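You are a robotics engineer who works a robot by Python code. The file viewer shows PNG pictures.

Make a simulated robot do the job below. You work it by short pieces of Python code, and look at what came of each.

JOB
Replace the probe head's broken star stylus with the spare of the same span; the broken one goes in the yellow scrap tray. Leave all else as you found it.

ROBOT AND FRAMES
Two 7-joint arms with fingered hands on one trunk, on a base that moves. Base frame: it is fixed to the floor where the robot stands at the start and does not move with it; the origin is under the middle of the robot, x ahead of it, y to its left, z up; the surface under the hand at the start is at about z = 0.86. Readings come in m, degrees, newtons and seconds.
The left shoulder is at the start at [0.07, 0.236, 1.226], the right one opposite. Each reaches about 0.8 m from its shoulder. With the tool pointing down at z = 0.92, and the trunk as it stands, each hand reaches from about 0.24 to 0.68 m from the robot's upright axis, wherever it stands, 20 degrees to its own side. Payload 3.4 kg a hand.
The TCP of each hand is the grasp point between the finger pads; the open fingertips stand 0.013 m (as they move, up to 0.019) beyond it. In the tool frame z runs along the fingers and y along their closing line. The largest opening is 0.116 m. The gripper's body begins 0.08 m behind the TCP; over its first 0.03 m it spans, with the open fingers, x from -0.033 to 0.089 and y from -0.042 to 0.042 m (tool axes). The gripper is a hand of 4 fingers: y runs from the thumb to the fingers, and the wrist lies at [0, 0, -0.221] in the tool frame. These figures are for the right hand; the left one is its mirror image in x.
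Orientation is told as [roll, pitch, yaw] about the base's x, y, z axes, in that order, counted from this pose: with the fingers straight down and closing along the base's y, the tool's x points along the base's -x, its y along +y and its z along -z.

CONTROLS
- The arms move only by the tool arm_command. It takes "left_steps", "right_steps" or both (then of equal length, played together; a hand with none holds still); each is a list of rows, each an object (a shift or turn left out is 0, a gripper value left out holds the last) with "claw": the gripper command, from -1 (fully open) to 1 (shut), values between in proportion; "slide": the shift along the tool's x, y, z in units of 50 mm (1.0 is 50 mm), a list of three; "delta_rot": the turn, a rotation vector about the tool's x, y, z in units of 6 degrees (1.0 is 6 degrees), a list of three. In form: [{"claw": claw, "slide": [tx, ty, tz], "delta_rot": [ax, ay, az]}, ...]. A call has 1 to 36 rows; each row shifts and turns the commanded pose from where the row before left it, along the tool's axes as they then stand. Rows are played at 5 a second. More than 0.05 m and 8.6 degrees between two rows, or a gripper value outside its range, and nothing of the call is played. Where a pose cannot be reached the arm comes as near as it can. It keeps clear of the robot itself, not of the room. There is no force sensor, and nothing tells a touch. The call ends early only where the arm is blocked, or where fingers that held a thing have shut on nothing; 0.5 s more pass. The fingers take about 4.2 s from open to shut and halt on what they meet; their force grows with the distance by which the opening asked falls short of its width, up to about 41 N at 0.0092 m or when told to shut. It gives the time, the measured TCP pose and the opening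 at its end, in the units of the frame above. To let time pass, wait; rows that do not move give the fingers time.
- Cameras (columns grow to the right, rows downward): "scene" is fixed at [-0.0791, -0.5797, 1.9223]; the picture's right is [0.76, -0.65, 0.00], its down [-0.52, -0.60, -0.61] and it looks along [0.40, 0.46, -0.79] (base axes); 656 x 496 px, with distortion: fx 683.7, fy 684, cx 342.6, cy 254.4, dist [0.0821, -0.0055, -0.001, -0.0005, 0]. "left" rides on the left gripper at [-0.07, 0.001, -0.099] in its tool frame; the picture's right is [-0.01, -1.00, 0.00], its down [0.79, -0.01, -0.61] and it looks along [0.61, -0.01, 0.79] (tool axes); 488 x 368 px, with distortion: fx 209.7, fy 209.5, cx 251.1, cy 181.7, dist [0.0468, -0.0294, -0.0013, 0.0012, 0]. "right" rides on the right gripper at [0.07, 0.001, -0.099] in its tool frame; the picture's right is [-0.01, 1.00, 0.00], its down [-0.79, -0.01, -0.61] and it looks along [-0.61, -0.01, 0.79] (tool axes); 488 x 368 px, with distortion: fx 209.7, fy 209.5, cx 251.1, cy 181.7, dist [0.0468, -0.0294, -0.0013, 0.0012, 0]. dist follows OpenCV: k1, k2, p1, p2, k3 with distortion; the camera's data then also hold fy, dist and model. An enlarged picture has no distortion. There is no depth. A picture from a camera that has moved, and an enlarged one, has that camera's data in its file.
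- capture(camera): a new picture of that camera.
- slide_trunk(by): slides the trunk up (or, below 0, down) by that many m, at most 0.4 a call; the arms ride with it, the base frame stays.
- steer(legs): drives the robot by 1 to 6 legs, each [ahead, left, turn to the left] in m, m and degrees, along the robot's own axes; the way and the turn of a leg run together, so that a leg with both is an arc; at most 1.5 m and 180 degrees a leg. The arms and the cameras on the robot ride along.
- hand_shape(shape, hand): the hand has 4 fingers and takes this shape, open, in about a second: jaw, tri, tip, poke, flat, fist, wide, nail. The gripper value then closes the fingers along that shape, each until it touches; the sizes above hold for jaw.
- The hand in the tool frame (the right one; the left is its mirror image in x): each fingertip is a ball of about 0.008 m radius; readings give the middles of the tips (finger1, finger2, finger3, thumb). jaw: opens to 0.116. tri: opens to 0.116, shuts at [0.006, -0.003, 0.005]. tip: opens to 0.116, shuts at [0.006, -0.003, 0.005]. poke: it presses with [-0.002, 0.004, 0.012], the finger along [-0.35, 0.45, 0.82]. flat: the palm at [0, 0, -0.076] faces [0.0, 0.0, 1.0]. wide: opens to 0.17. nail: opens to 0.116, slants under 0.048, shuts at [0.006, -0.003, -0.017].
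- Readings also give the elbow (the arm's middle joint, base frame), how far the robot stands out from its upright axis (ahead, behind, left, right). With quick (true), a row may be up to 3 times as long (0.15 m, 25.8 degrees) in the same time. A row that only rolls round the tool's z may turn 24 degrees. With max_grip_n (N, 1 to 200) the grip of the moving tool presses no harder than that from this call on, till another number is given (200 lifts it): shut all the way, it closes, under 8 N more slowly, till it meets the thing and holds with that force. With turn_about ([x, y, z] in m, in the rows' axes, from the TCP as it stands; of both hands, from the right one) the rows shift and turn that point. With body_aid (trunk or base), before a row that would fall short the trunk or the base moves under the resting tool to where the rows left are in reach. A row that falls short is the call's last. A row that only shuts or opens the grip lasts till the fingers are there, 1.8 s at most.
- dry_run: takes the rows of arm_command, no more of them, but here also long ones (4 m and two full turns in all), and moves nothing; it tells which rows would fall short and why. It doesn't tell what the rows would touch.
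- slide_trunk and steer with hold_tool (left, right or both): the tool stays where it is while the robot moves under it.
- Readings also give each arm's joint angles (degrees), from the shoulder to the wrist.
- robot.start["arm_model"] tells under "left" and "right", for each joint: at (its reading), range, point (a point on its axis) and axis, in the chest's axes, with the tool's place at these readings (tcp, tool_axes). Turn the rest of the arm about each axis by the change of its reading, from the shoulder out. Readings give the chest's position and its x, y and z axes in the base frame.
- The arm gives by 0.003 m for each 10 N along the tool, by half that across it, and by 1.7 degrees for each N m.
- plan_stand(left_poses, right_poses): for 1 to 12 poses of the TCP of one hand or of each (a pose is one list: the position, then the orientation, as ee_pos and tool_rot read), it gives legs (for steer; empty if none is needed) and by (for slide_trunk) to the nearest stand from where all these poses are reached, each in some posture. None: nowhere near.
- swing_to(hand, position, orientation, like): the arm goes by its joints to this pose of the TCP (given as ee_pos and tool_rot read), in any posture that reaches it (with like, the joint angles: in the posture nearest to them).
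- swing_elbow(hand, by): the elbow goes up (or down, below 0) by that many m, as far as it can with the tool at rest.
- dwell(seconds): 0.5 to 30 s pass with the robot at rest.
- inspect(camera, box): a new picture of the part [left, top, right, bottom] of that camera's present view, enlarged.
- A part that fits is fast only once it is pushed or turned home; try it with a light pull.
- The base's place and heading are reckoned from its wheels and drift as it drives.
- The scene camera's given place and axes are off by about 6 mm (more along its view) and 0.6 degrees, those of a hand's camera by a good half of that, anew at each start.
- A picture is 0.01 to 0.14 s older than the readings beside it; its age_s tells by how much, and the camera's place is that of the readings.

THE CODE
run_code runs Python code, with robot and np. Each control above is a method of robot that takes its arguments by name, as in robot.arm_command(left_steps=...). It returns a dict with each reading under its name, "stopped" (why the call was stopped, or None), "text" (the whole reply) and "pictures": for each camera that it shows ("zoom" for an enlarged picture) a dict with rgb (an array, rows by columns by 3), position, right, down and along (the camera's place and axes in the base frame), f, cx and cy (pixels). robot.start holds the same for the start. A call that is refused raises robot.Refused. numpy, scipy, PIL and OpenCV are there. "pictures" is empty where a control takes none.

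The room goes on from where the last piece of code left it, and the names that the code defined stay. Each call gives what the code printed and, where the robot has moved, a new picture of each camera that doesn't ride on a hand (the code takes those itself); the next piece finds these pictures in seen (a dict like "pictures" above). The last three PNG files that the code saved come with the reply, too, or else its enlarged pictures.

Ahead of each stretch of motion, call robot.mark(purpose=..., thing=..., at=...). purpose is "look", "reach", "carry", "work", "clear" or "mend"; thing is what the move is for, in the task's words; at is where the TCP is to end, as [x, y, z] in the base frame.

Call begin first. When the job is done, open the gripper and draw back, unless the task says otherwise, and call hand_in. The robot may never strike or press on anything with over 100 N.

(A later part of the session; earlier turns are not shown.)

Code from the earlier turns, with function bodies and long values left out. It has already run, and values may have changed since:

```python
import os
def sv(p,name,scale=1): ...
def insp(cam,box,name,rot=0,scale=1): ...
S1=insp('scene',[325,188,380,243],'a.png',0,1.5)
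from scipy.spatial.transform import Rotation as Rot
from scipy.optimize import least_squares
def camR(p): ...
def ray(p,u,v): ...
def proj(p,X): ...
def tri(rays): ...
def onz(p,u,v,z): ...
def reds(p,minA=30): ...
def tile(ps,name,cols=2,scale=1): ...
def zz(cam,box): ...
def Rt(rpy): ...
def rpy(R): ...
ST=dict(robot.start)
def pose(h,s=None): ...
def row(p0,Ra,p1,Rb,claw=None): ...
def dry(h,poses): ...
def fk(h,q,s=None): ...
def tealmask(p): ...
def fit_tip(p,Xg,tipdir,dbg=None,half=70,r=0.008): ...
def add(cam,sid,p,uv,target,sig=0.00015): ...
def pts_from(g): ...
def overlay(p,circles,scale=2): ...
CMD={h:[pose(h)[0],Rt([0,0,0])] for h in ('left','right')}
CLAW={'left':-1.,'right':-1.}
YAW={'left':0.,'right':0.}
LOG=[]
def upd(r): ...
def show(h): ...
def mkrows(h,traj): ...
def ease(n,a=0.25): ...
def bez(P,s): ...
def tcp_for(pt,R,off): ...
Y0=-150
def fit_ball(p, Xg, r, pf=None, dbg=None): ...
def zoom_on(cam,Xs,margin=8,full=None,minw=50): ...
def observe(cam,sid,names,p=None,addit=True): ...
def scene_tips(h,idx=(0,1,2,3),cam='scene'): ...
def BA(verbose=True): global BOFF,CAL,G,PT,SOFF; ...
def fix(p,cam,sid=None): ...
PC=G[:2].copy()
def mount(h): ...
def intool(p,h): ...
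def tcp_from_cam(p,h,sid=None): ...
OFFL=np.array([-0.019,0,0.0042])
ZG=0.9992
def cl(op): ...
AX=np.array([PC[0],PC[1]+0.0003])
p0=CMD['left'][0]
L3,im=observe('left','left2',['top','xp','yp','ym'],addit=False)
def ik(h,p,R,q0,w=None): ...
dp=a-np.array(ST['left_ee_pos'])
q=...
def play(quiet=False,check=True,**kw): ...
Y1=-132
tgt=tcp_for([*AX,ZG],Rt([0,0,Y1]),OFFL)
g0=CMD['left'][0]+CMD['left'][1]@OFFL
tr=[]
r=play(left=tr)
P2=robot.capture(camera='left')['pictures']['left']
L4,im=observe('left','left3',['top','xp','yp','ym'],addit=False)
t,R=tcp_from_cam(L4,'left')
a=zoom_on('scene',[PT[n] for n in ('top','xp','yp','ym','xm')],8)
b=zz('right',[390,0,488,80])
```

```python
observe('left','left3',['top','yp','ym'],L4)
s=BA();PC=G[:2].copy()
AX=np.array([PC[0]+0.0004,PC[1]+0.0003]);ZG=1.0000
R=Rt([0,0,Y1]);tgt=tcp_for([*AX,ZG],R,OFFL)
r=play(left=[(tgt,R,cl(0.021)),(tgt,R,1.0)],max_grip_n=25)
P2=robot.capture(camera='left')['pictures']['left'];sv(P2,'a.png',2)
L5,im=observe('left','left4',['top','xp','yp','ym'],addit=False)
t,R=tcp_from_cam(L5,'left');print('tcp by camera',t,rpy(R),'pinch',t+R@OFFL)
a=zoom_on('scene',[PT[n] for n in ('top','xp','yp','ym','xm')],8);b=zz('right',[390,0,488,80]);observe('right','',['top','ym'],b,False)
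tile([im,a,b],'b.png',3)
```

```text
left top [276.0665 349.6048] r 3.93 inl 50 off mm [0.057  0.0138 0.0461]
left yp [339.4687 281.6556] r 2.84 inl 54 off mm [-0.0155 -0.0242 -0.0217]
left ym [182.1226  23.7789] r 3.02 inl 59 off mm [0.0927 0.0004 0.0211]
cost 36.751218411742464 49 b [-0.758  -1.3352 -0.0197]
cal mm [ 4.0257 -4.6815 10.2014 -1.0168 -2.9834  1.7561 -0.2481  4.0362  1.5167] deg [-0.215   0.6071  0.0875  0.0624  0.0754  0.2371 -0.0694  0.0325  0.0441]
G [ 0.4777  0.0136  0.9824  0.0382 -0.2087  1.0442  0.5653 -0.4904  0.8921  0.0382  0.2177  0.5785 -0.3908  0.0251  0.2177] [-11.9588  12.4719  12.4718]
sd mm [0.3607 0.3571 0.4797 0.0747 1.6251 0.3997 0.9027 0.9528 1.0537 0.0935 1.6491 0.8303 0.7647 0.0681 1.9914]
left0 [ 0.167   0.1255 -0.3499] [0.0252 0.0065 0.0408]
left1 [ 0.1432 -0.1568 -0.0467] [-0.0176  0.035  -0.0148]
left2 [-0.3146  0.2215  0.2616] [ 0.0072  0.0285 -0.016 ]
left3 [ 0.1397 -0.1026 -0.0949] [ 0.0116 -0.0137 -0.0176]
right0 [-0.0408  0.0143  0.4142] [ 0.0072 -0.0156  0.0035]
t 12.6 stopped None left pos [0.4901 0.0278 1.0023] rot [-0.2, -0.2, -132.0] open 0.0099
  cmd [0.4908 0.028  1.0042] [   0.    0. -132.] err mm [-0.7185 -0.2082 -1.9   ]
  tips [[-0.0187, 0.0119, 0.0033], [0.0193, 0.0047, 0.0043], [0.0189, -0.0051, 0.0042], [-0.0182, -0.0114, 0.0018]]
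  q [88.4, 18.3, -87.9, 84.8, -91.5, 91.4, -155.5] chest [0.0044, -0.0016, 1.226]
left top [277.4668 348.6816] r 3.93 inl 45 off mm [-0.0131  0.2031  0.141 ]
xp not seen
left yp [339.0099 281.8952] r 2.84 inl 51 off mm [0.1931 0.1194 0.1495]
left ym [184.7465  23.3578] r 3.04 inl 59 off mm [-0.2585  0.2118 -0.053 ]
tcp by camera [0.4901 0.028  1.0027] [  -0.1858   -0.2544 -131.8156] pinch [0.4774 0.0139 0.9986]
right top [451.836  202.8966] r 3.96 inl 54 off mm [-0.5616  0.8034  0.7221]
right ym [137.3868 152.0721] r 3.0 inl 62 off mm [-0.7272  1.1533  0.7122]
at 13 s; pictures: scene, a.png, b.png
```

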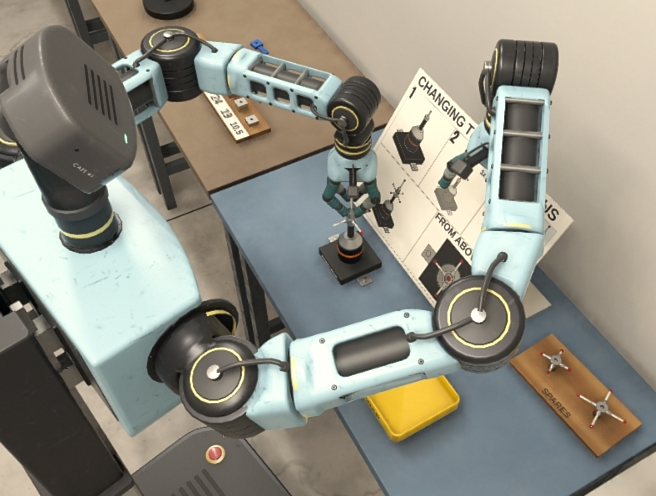

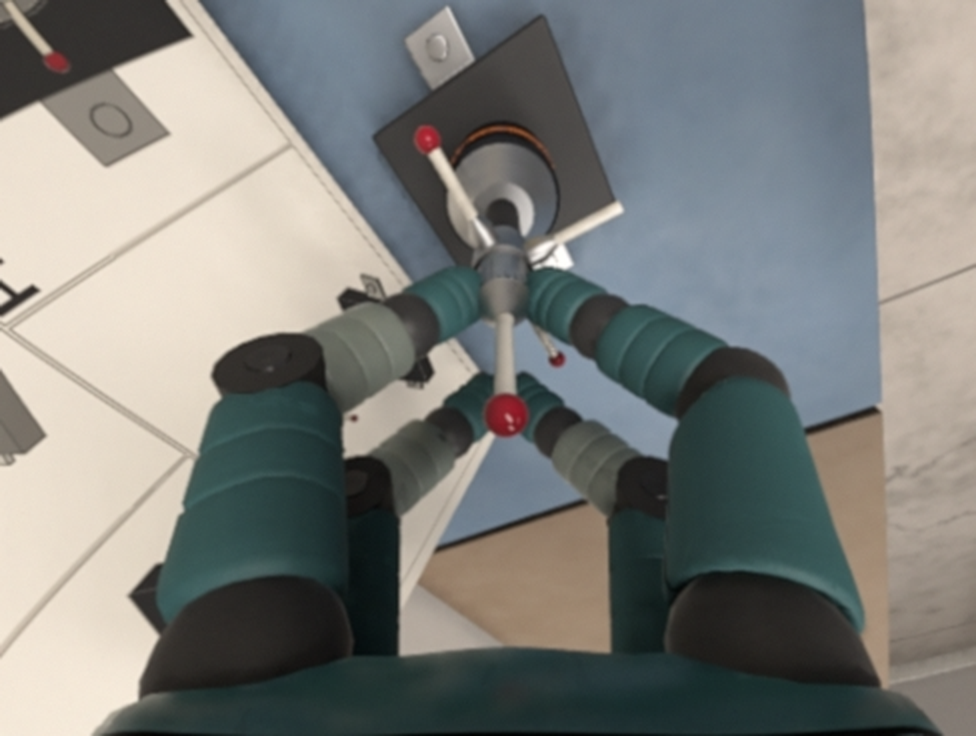

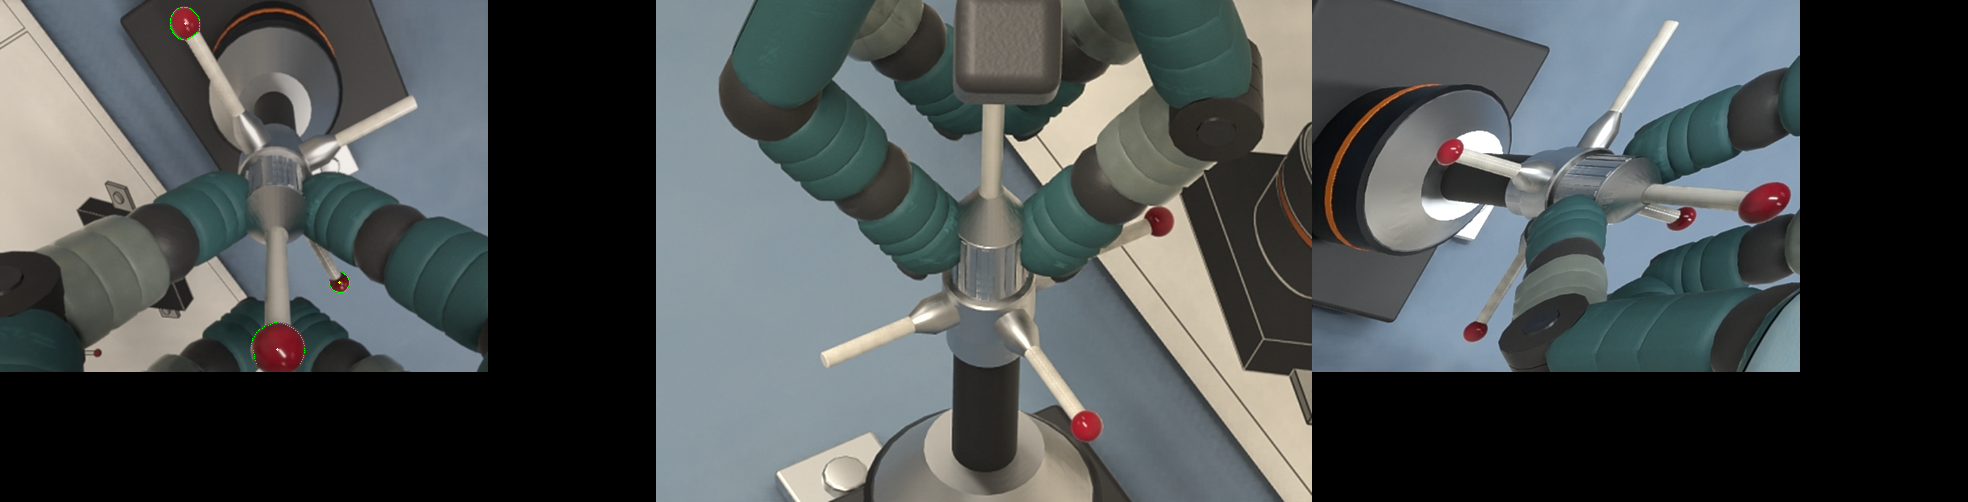

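```python
def turn_traj(y0,y1,z0,z1,n=None,a=0.12,claw=None,step=8.4,ax=None):
    ax=AX if ax is None else ax
    if n is None:
        n=2
        while np.diff(np.r_[0,ease(n,min(0.5,1.5/n))]).max()*abs(y1-y0)>step: n+=1
    out=[]
    for s in ease(n,min(0.5,1.5/n)):
        R=Rt([0,0,y0+(y1-y0)*s]);out.append((tcp_for([*ax,z0+(z1-z0)*s],R,OFFL),R,claw))
    return out
SBOX=[322,186,384,240]
def look_nut(tag=''):
    Lx=zz('left',[190,55,320,225]);_,im=observe('left','',['top','xp','yp','ym'],Lx,False)
    t,R=tcp_from_cam(Lx,'left');print('tcp by camera',t,rpy(R),'pinch',t+R@OFFL)
    a=zz('scene',SBOX);_,ia=observe('scene',None,['top','xp','yp','ym'],a,False)
    b=zz('right',[390,0,488,80]);_,ib=observe('right','',['top','xp','ym'],b,False)
    c=zz('left',[227,115,277,160]);d=zz('right',[432,22,472,52])
    tile([ia,ib,c,d],'a.png',2)
    return Lx,a,b,c,d
N0=look_nut();os.rename('a.png','b.png');tile([N0[1],N0[2],N0[3],N0[4]],'b.png',2)
tr=turn_traj(Y1,-32,ZG,ZG)
robot.mark(purpose='work',thing='unscrew the centre stylus',at=[float(x) for x in tcp_for([*AX,ZG],Rt([0,0,183]),OFFL)])
r=play(left=tr);YAW['left']=-32
N1=look_nut()
```

```text
left top [239.0227 332.7239] r 3.9 inl 70 off mm [-0.0421  0.2236  0.1379]
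xp not seen
left yp [295.6458 270.9841] r 2.82 inl 48 off mm [0.1927 0.1037 0.1389]
left ym [153.0216  32.1072] r 3.04 inl 59 off mm [-0.2434  0.1975 -0.05  ]
tcp by camera [0.4901 0.028  1.0027] [  -0.1858   -0.2544 -131.8156] pinch [0.4774 0.0139 0.9986]
top not seen
scene xp [479.4622 230.6645] r 2.86 inl 60 off mm [ 0.0002 -0.3062 -0.1899]
yp not seen
scene ym [406.7423 434.8599] r 2.87 inl 70 off mm [-0.3187  0.1859 -0.0742]
right top [451.8448 202.911 ] r 3.96 inl 53 off mm [-0.559   0.8054  0.7241]
right xp [162.9403 330.9137] r 2.87 inl 63 off mm [-0.7947  0.8107  0.4505]
right ym [137.3653 152.0847] r 2.99 inl 62 off mm [-0.7243  1.1499  0.7102]
t 16.0 stopped None left pos [0.4618 0.0235 1.0043] rot [-0.1, 0.1, -31.9] open 0.0098
  cmd [0.462  0.024  1.0042] [  0.   0. -32.] err mm [-0.1921 -0.4569  0.1   ]
  tips [[-0.0187, 0.0112, 0.0035], [0.0193, 0.0047, 0.0043], [0.0189, -0.0051, 0.0042], [-0.0187, -0.0123, 0.0036]]
  q [87.4, 20.3, -86.8, 92.5, -92.4, 92.4, -49.8] chest [0.0047, -0.0021, 1.2255]
left top [239.8603 331.8945] r 3.91 inl 66 off mm [-1.271  -0.7125  0.7149]
left xp [178.9287  17.8601] r 3.07 inl 44 off mm [-1.7299 -0.3065  0.0726]
yp not seen
left ym [380.1774 121.6904] r 2.85 inl 59 off mm [-1.4464 -0.3859  0.7011]
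tcp by camera [0.4598 0.0232 1.0032] [ -0.0709   0.1364 -31.9037] pinch [0.4759 0.0132 0.9989]
top not seen
scene xp [477.9265 228.7074] r 2.94 inl 56 off mm [-0.0323  0.1144  0.0509]
scene yp [211.5345 171.9677] r 2.88 inl 51 off mm [-0.1017  0.1465  0.0377]
scene ym [408.7157 433.9692] r 2.87 inl 70 off mm [0.0443 0.0318 0.0443]
right top [453.6341 202.8576] r 3.93 inl 52 off mm [-0.4152  0.8428  0.7722]
right xp [165.6563 330.6547] r 2.86 inl 57 off mm [-0.7691  1.1344  0.696 ]
right ym [138.0071 153.1395] r 3.0 inl 62 off mm [-0.3384  1.1424  0.7195]
at 16 s; pictures: scene, b.png, a.png
```

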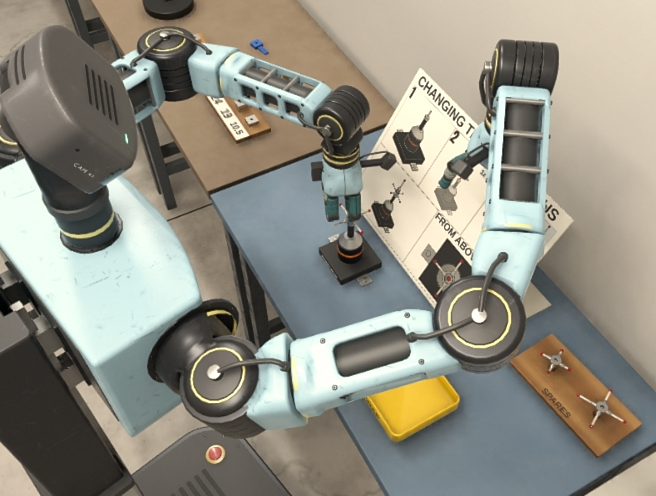

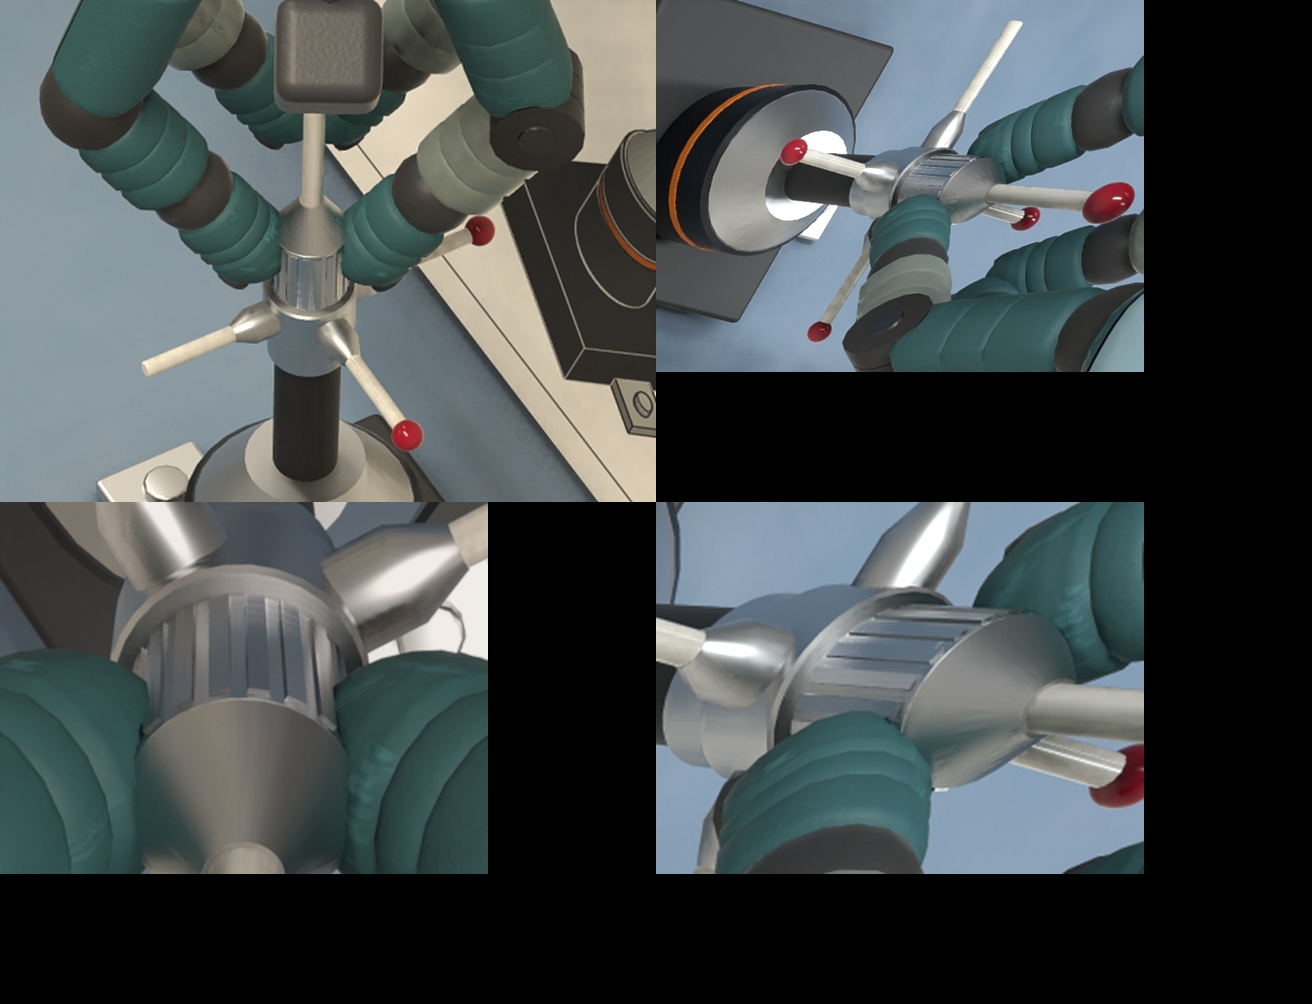

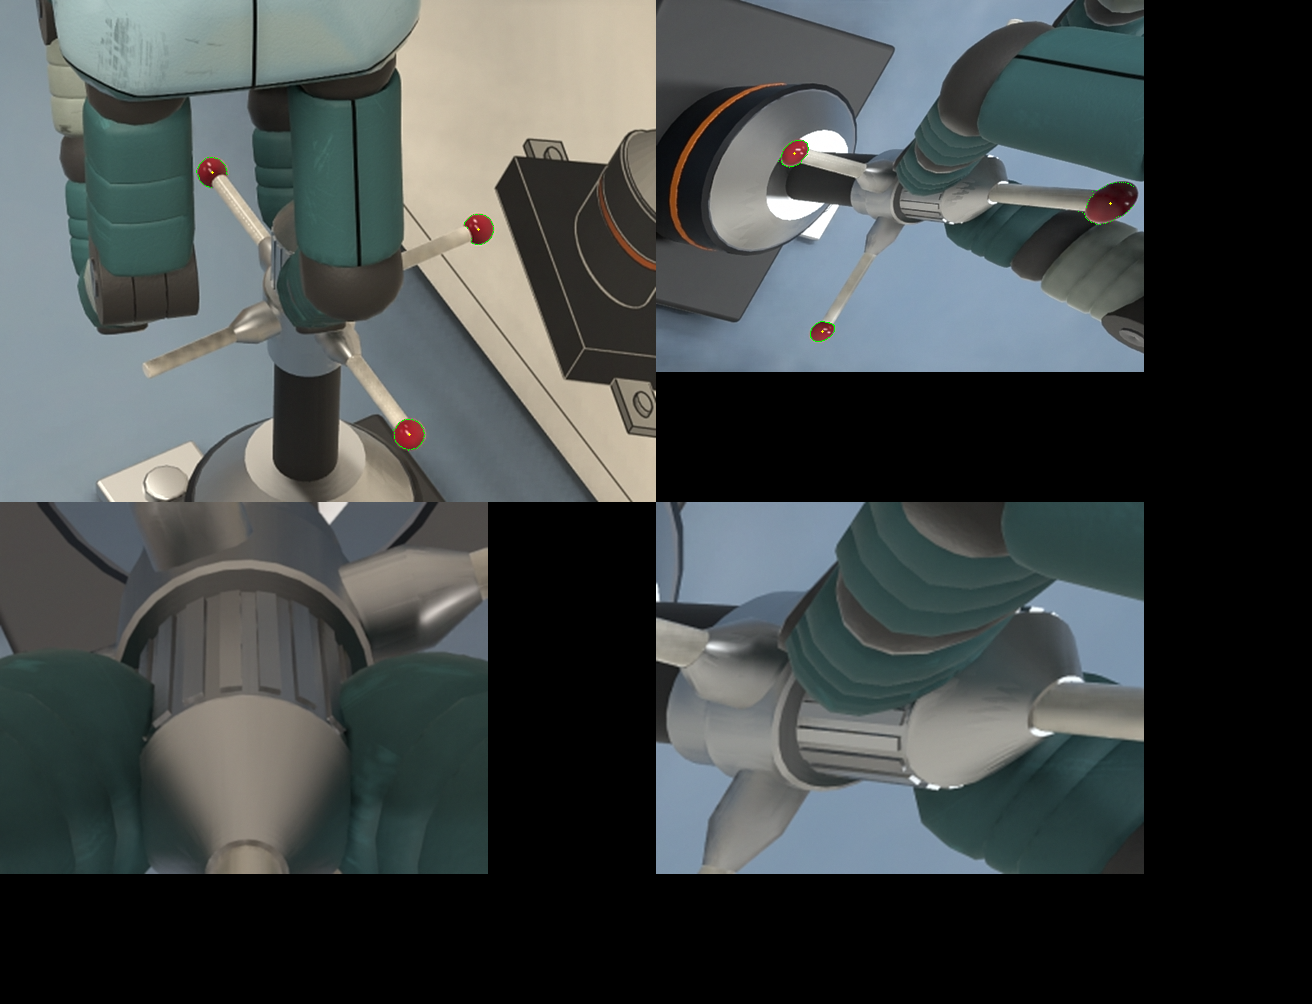

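```python
tr=turn_traj(-32,183,ZG,ZG+0.0006)
r=play(left=tr);YAW['left']=183
N2=look_nut()
```

```text
t 21.9 stopped None left pos [0.4955 0.0135 1.0043] rot [0.2, 0.3, -176.6] open 0.0097
  cmd [0.4971 0.0149 1.0048] [   0.    0. -177.] err mm [-1.579  -1.3829 -0.5   ]
  tips [[-0.0187, 0.0112, 0.0035], [0.0193, 0.0047, 0.0043], [0.0189, -0.0051, 0.0042], [-0.0169, -0.0122, 0.0028]]
  q [84.9, 15.1, -83.2, 81.4, -96.0, 94.3, 159.1] chest [0.0047, -0.0012, 1.2253]
left top [238.8608 334.0128] r 3.93 inl 65 off mm [ 0.5672 -0.5961  0.5151]
left xp [205.3128 276.8677] r 3.07 inl 38 off mm [-0.0275 -0.5725 -0.002 ]
left yp [367.7623 203.7131] r 2.96 inl 34 off mm [ 0.2368 -0.4947 -0.0509]
left ym [ 93.4556 132.2516] r 2.83 inl 59 off mm [ 0.122  -0.8554  0.2943]
tcp by camera [0.4964 0.014  1.004 ] [   0.2621    0.2101 -176.6572] pinch [0.4775 0.0129 0.9997]
scene top [314.7013  81.4429] r 3.95 inl 70 off mm [0.249  0.2651 0.3351]
xp not seen
yp not seen
scene ym [408.7775 433.916 ] r 2.87 inl 70 off mm [0.0581 0.0298 0.0511]
top not seen
right xp [164.2243 331.5264] r 2.88 inl 62 off mm [-0.7457  1.1057  0.6769]
right ym [136.4694 154.2978] r 2.99 inl 63 off mm [-0.3083  1.1204  0.7046]
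at 22 s; pictures: scene, a.png
```

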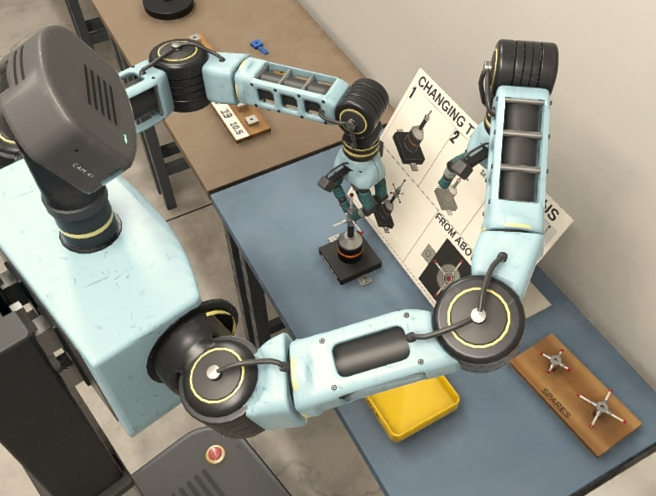

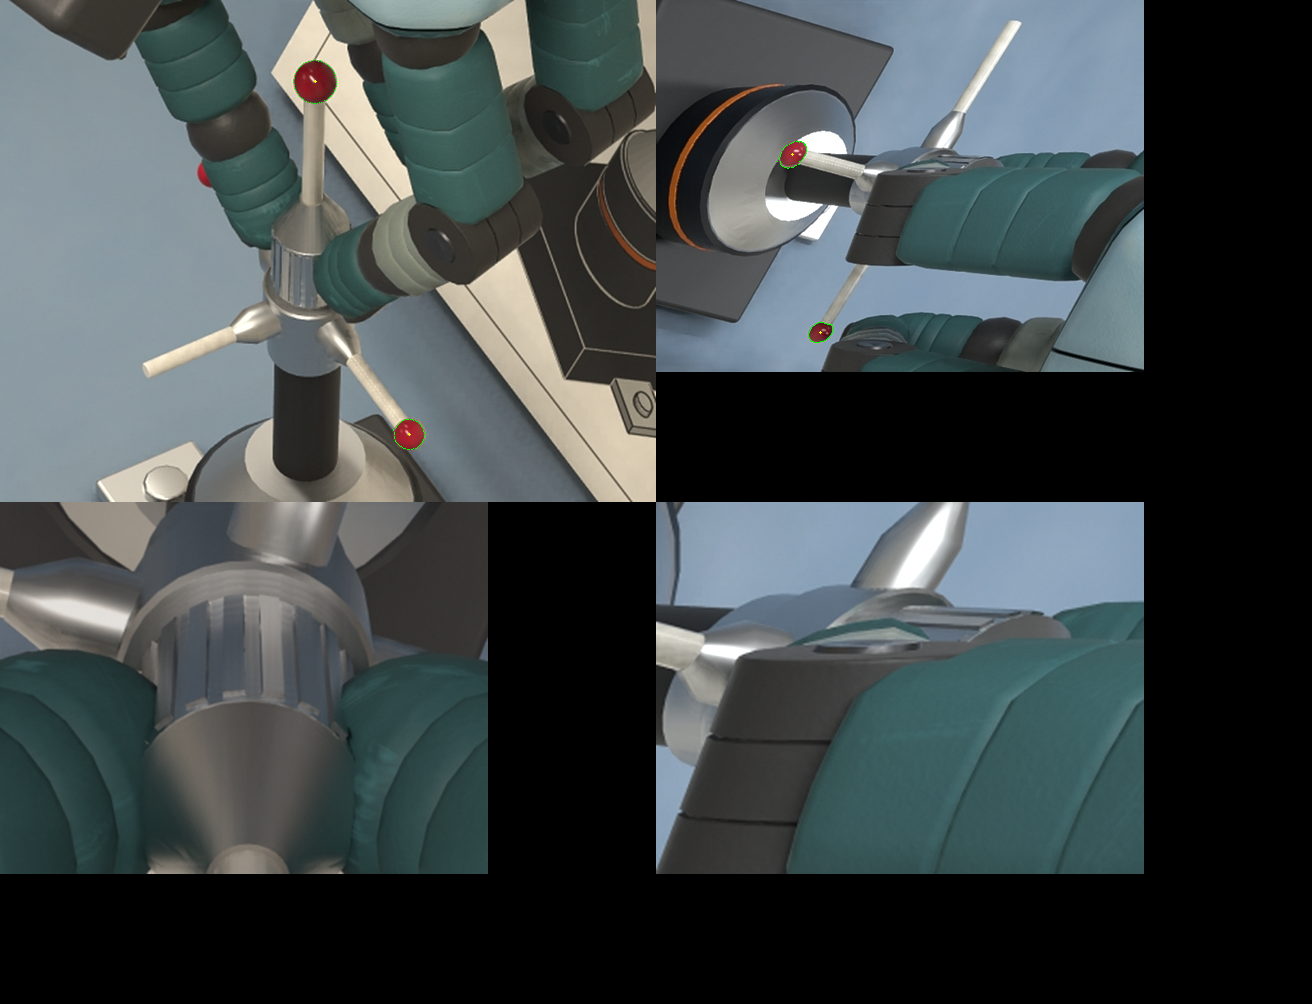

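```python
def top_rise(p=None,guess=0.0):
    p=p or zz('scene',[322,176,384,240]);pf=fix(p,'scene')
    b=fit_ball(p,PT['top']+[0,0,guess],0.004,pf)
    if b is None: return None
    X_,e=tri([ray(pf,*b[0]),(PT['top'],np.array([0,0,1.]))]);return round((X_[2]-PT['top'][2])*1000,2),round(2000*e[0],2),b[2]
print('start',top_rise(S1),'now',top_rise())
R=Rt([0,0,183])
r=play(left=[(tcp_for([*AX,ZG+0.0006+d],R,OFFL),R,None) for d in (0.0015,0.003)])
print('pulled',top_rise(guess=0.002))
N3=look_nut()
```

```text
start (np.float64(0.01), 0.02, 67) now (np.float64(0.73), 0.01, 71)
t 22.3 stopped None left pos [0.4961 0.0132 1.0024] rot [0.1, 0.3, -176.7] open 0.0097
  cmd [0.4971 0.0149 1.0078] [   0.    0. -177.] err mm [-0.979  -1.6829 -5.4   ]
  tips [[-0.0187, 0.0112, 0.0035], [0.0193, 0.0047, 0.0043], [0.0189, -0.0051, 0.0042], [-0.0169, -0.0122, 0.0028]]
  q [85.0, 15.0, -83.2, 81.3, -95.9, 94.5, 159.0] chest [0.0048, -0.0012, 1.2252]
pulled (np.float64(0.74), 0.01, 71)
left top [239.0962 330.8475] r 3.97 inl 68 off mm [ 0.3736 -0.1796  0.3486]
left xp [205.5732 275.7209] r 3.09 inl 35 off mm [-0.2513  0.0085 -0.1933]
left yp [367.4039 202.261 ] r 3.0 inl 34 off mm [-0.1895  0.1426 -0.0478]
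left ym [ 93.7733 130.9401] r 2.84 inl 59 off mm [-0.3115 -0.4486  0.0077]
tcp by camera [0.496  0.0145 1.0047] [   0.0852    0.1572 -176.6757] pinch [0.4771 0.0134 1.0004]
scene top [314.7182  81.4354] r 3.95 inl 70 off mm [0.252  0.2637 0.3361]
xp not seen
yp not seen
scene ym [408.7678 433.9195] r 2.87 inl 70 off mm [0.0564 0.0307 0.0506]
top not seen
right xp [164.2892 331.7595] r 2.87 inl 62 off mm [-0.7609  1.0679  0.6464]
right ym [136.5237 154.4037] r 2.98 inl 66 off mm [-0.3475  1.07    0.6711]
at 22 s; pictures: scene, a.png
```

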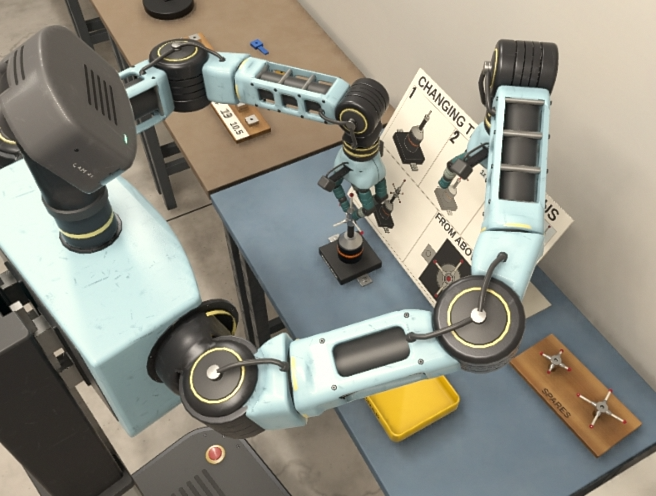

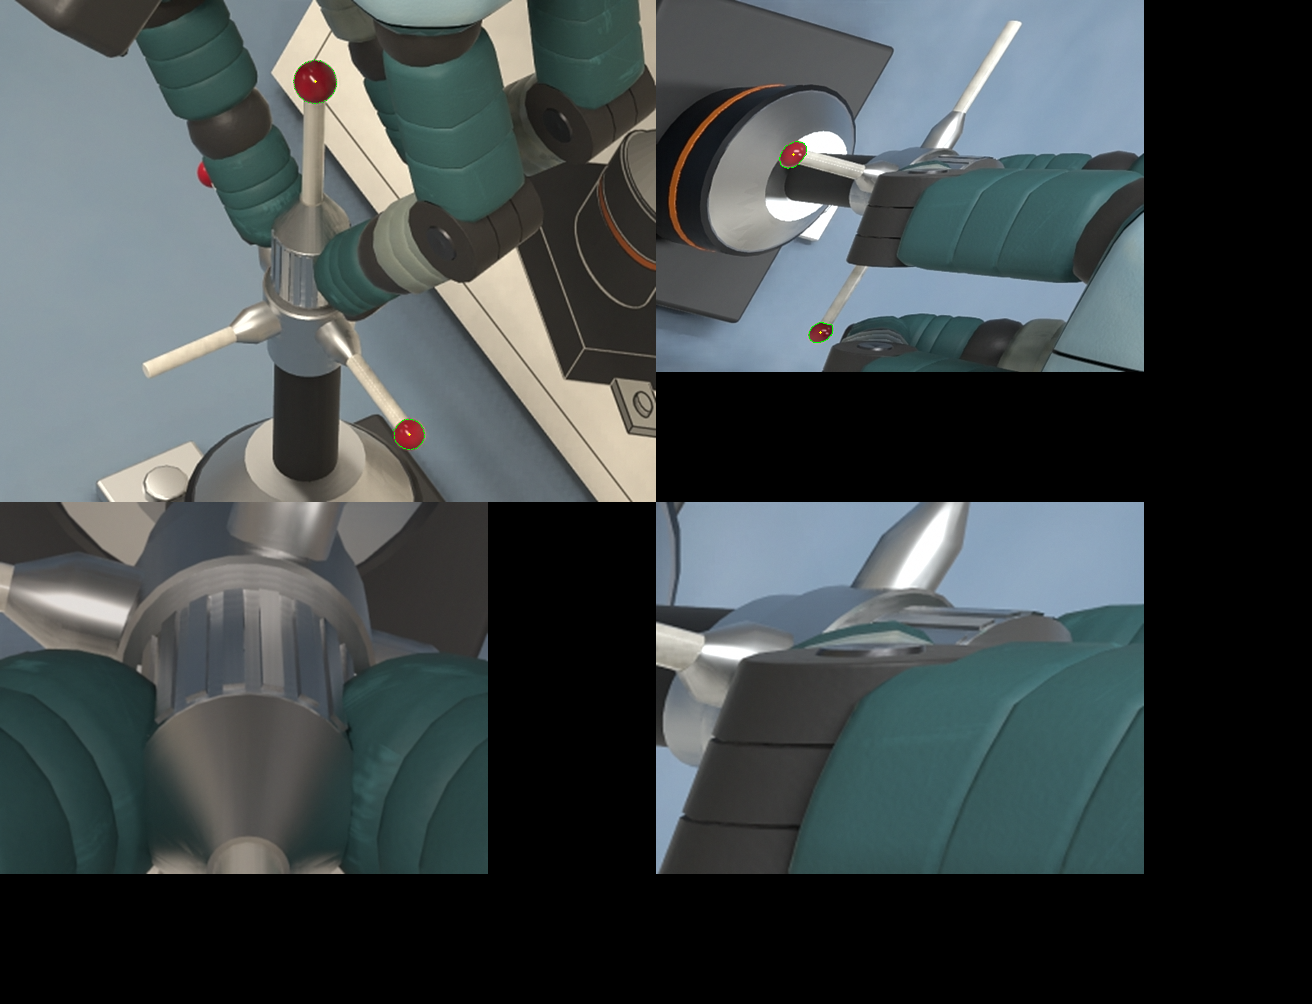

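```python
YA,YB=-124,183
def hold(h,claw=None,n=1): return [(CMD[h][0].copy(),CMD[h][1].copy(),claw)]*n
def pinch_by_cam(rise=0.0,verbose=True):
    # probe axis in the left tool frame from the star balls and top ball
    Lx=zz('left',[185,55,325,225]);pf=fix(Lx,'left');rays=[]
    for n in ('top','xp','yp','ym'):
        Xg=PT[n]+([0,0,rise] if n=='top' else 0)
        b=fit_ball(Lx,Xg,0.004 if n=='top' else 0.003,pf)
        if b is None or b[2]<38: continue
        o,d=ray(pf,*b[0]);rays.append((Xg,d))
    o,e=tri(rays);t,R=tcp_from_cam(Lx,'left');t2=t+o-pf['position']
    if verbose: print('pinch given',t+R@OFFL,'pinch seen',t2+R@OFFL,'n',len(rays),np.round(np.array(e)*1000,2),'cmd',CMD['left'][0]+CMD['left'][1]@OFFL)
    return t2+R@OFFL
z=ZG+0.0005
robot.mark(purpose='work',thing='unscrew the centre stylus',at=[float(x) for x in tcp_for([*AX,z+0.003],Rt([0,0,YB]),OFFL)])
play(left=hold('left',cl(0.030)))
r=play(left=turn_traj(183,YA,ZG+0.0036,z,step=21),quick=True,check=False);YAW['left']=YA
pinch_by_cam(0.0007);print(top_rise())
```

```text
t 23.7 stopped None left pos [0.4957 0.014  1.0067] rot [0.2, 0.2, -176.7] open 0.0307
  cmd [0.4971 0.0149 1.0078] [   0.    0. -177.] err mm [-1.379  -0.8829 -1.1   ]
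  tips [[-0.0193, 0.0237, 0.0049], [0.0188, 0.0224, 0.0048], [0.0183, -0.023, 0.0043], [-0.0183, -0.023, 0.0038]]
  q [85.3, 15.1, -82.9, 81.2, -95.6, 94.8, 158.9] chest [0.0046, -0.0013, 1.2253]
t 27.5 stopped None left pos [0.4866 0.0276 1.0056] rot [0.0, -0.1, -124.1] open 0.0305
  cmd [0.4887 0.0296 1.0047] [   0.    0. -124.] err mm [-2.1297 -2.0402  0.9   ]
  tips [[-0.0193, 0.0237, 0.0049], [0.0187, 0.0225, 0.0046], [0.0183, -0.023, 0.0043], [-0.0183, -0.023, 0.0038]]
  q [88.0, 18.8, -87.1, 85.6, -92.1, 91.9, -147.3] chest [0.0046, -0.0012, 1.2253]
pinch given [0.4782 0.0124 1.0011] pinch seen [0.4779 0.0134 1.    ] n 3 [0.08 0.1  0.18] cmd [0.4781 0.0139 1.0005]
(np.float64(0.72), 0.03, 43)
at 28 s; pictures: scene, 126_zoom.png, 127_zoom.png
```

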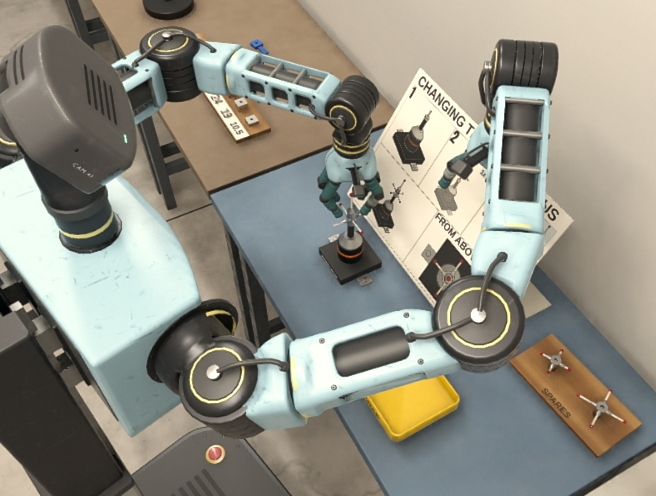

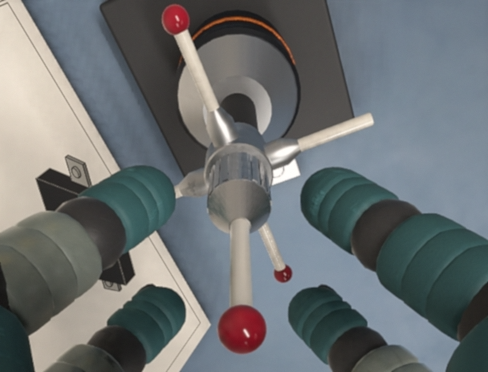

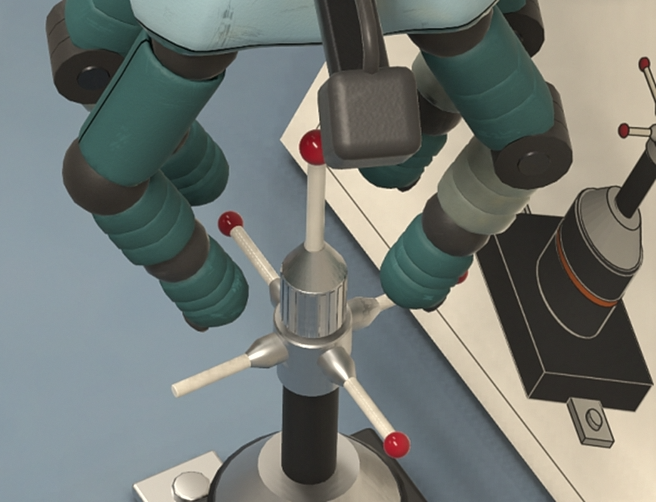

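```python
def stroke(y0,y1,z0,dz,extra=0.0,n=36,tail=0.2):
    out=[]
    for i in range(1,n+1):
        s=i/n;R=Rt([0,0,y0+(y1-y0)*s]);out.append((tcp_for([*AX,z0+dz*s+extra*max(0,(s-1+tail)/tail)],R,OFFL),R,None))
    return out
play(left=hold('left',1.0),quiet=True)
r=play(left=stroke(YA,YB,z,0.0007,0.002));YAW['left']=YB
print(top_rise(guess=0.002));pinch_by_cam(0.0014)
N4=look_nut()
```

```text
t 37.5 stopped None left pos [0.4965 0.0145 1.0043] rot [0.2, 0.2, -176.7] open 0.0093
  cmd [0.4971 0.0149 1.0074] [   0.    0. -177.] err mm [-0.579  -0.3829 -3.1   ]
  tips [[-0.0187, 0.0114, 0.0039], [0.0189, 0.0034, 0.0023], [0.0188, -0.0066, 0.0029], [-0.0192, -0.0117, 0.0036]]
  q [84.6, 15.0, -82.6, 81.2, -96.3, 94.8, 158.9] chest [0.0035, -0.0011, 1.2261]
(np.float64(1.43), 0.0, 70)
pinch given [0.4779 0.0123 1.0006] pinch seen [0.4781 0.0133 1.0004] n 2 [0.01 0.01] cmd [0.4781 0.0139 1.0032]
left top [240.7555 328.8337] r 3.98 inl 67 off mm [ 0.7002 -0.9092  0.5958]
left xp [206.905  274.2391] r 2.95 inl 39 off mm [-0.1772 -0.5377 -0.1201]
left yp [368.3606 199.7838] r 2.98 inl 35 off mm [-0.1606 -0.6595 -0.3158]
left ym [ 95.4488 128.3243] r 2.82 inl 59 off mm [-0.2359 -0.9799  0.1857]
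tcp by camera [0.4968 0.0135 1.0048] [   0.1288   -0.0241 -176.5732] pinch [0.4779 0.0123 1.0006]
scene top [314.7616  78.9071] r 3.96 inl 71 off mm [0.4831 0.5185 0.6535]
xp not seen
yp not seen
scene ym [408.7737 433.9154] r 2.87 inl 70 off mm [0.0576 0.0304 0.0511]
top not seen
right xp [165.7924 330.7249] r 2.87 inl 59 off mm [-0.9062  1.2007  0.7204]
right ym [138.1527 153.3012] r 2.99 inl 61 off mm [-0.4747  1.1968  0.7499]
at 37 s; pictures: scene, a.png
```

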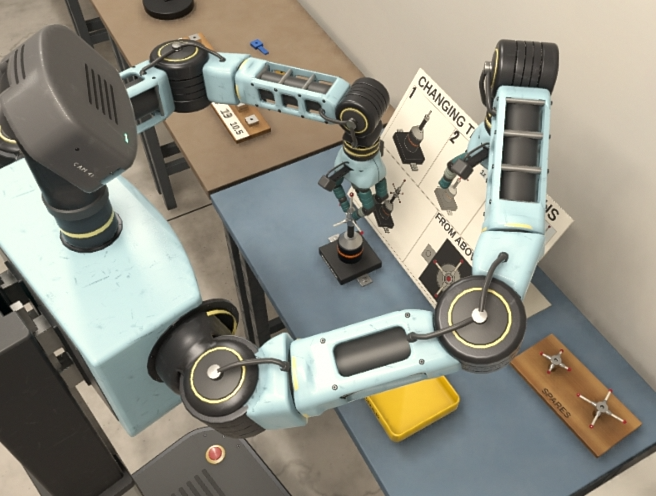

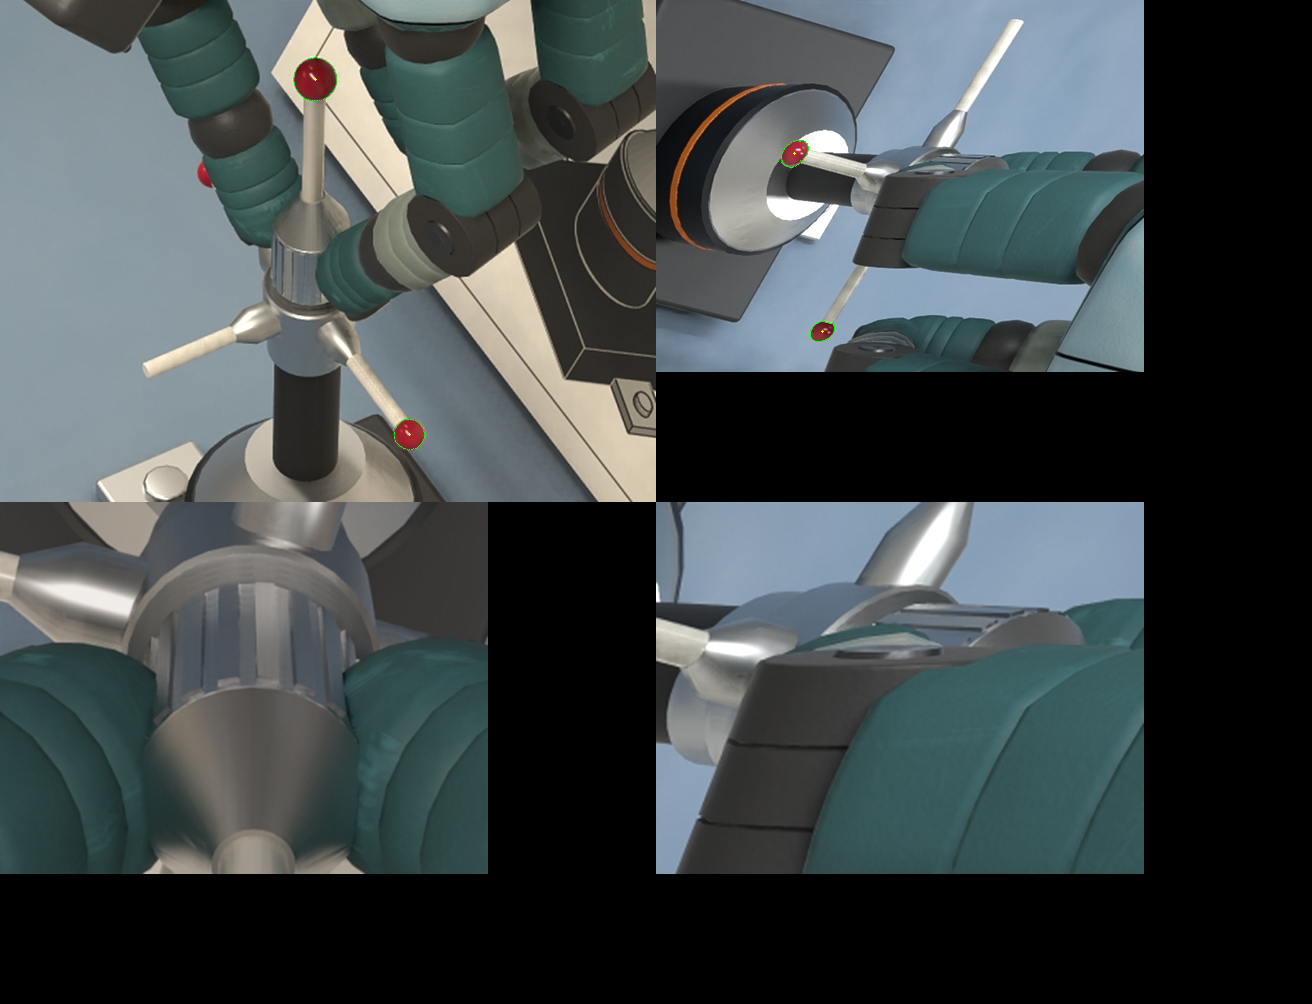

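```python
RISE=0.00143;NSTROKE=2
def unscrew_once():
    global RISE,NSTROKE,z
    zc_=(CMD['left'][0]+CMD['left'][1]@OFFL)[2];z=ZG+RISE-0.0005
    robot.mark(purpose='work',thing='unscrew the centre stylus',at=[float(x) for x in tcp_for([*AX,z+0.0032],Rt([0,0,YB]),OFFL)])
    play(left=hold('left',cl(0.030)),quiet=True)
    play(left=turn_traj(YB,YA,zc_,z,step=21),quick=True,check=False,quiet=True)
    g=pinch_by_cam(RISE)
    assert np.linalg.norm(g[:2]-PC)<0.0015
    play(left=hold('left',1.0),quiet=True)
    play(left=stroke(YA,YB,z,0.0007,0.0025))
    t=top_rise(guess=RISE+0.0015);NSTROKE+=1;print('stroke',NSTROKE,'rise',t)
    d=t[0]/1000-RISE;RISE=t[0]/1000
    return abs(d-0.0007)>0.00015 or t[1]>0.2
print(unscrew_once());pinch_by_cam(RISE)
N5=look_nut()
```

```text
pinch given [0.4765 0.0135 0.9989] pinch seen [0.4781 0.0137 0.9992] n 3 [0.1  0.08 0.17] cmd [0.4781 0.0139 1.0009]
t 53.5 stopped None left pos [0.4956 0.0163 1.0039] rot [0.0, -0.2, -176.4] open 0.0053
  cmd [0.4971 0.0149 1.0083] [   0.    0. -177.] err mm [-1.479   1.4171 -4.43  ]
  tips [[-0.0186, 0.012, 0.004], [0.0192, 0.0044, 0.0034], [0.0193, -0.0066, 0.0037], [-0.0178, -0.0111, 0.0038]]
  q [84.2, 14.8, -82.4, 80.8, -96.5, 95.1, 158.9] chest [0.0043, -0.0001, 1.2269]
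stroke 3 rise (np.float64(2.12), 0.02, 72)
False
pinch given [0.476  0.0132 0.9991] pinch seen [0.4776 0.0142 0.9992] n 2 [0.02 0.02] cmd [0.4781 0.0139 1.0041]
left top [235.9921 337.8434] r 4.01 inl 59 off mm [ 0.1544 -0.8295  0.0914]
left xp [202.7727 277.2589] r 3.09 inl 35 off mm [-1.3864 -0.7482 -1.0324]
left yp [365.2832 203.7283] r 2.92 inl 33 off mm [-1.362  -0.5905 -0.9074]
left ym [ 90.8581 131.5712] r 2.83 inl 59 off mm [-1.5328 -1.0384 -0.2834]
tcp by camera [0.495  0.0144 1.0032] [  -0.0128   -0.2636 -176.3921] pinch [0.476  0.0132 0.9991]
scene top [314.8793  76.3688] r 3.96 inl 72 off mm [0.7252 0.7648 0.9726]
xp not seen
yp not seen
scene ym [408.7774 433.9059] r 2.87 inl 70 off mm [0.059  0.0309 0.0523]
top not seen
right xp [162.8779 331.703 ] r 2.87 inl 61 off mm [-0.7635  1.1509  0.7049]
right ym [134.9882 154.5175] r 2.98 inl 63 off mm [-0.3428  1.159   0.7262]
at 53 s; pictures: scene, a.png
```

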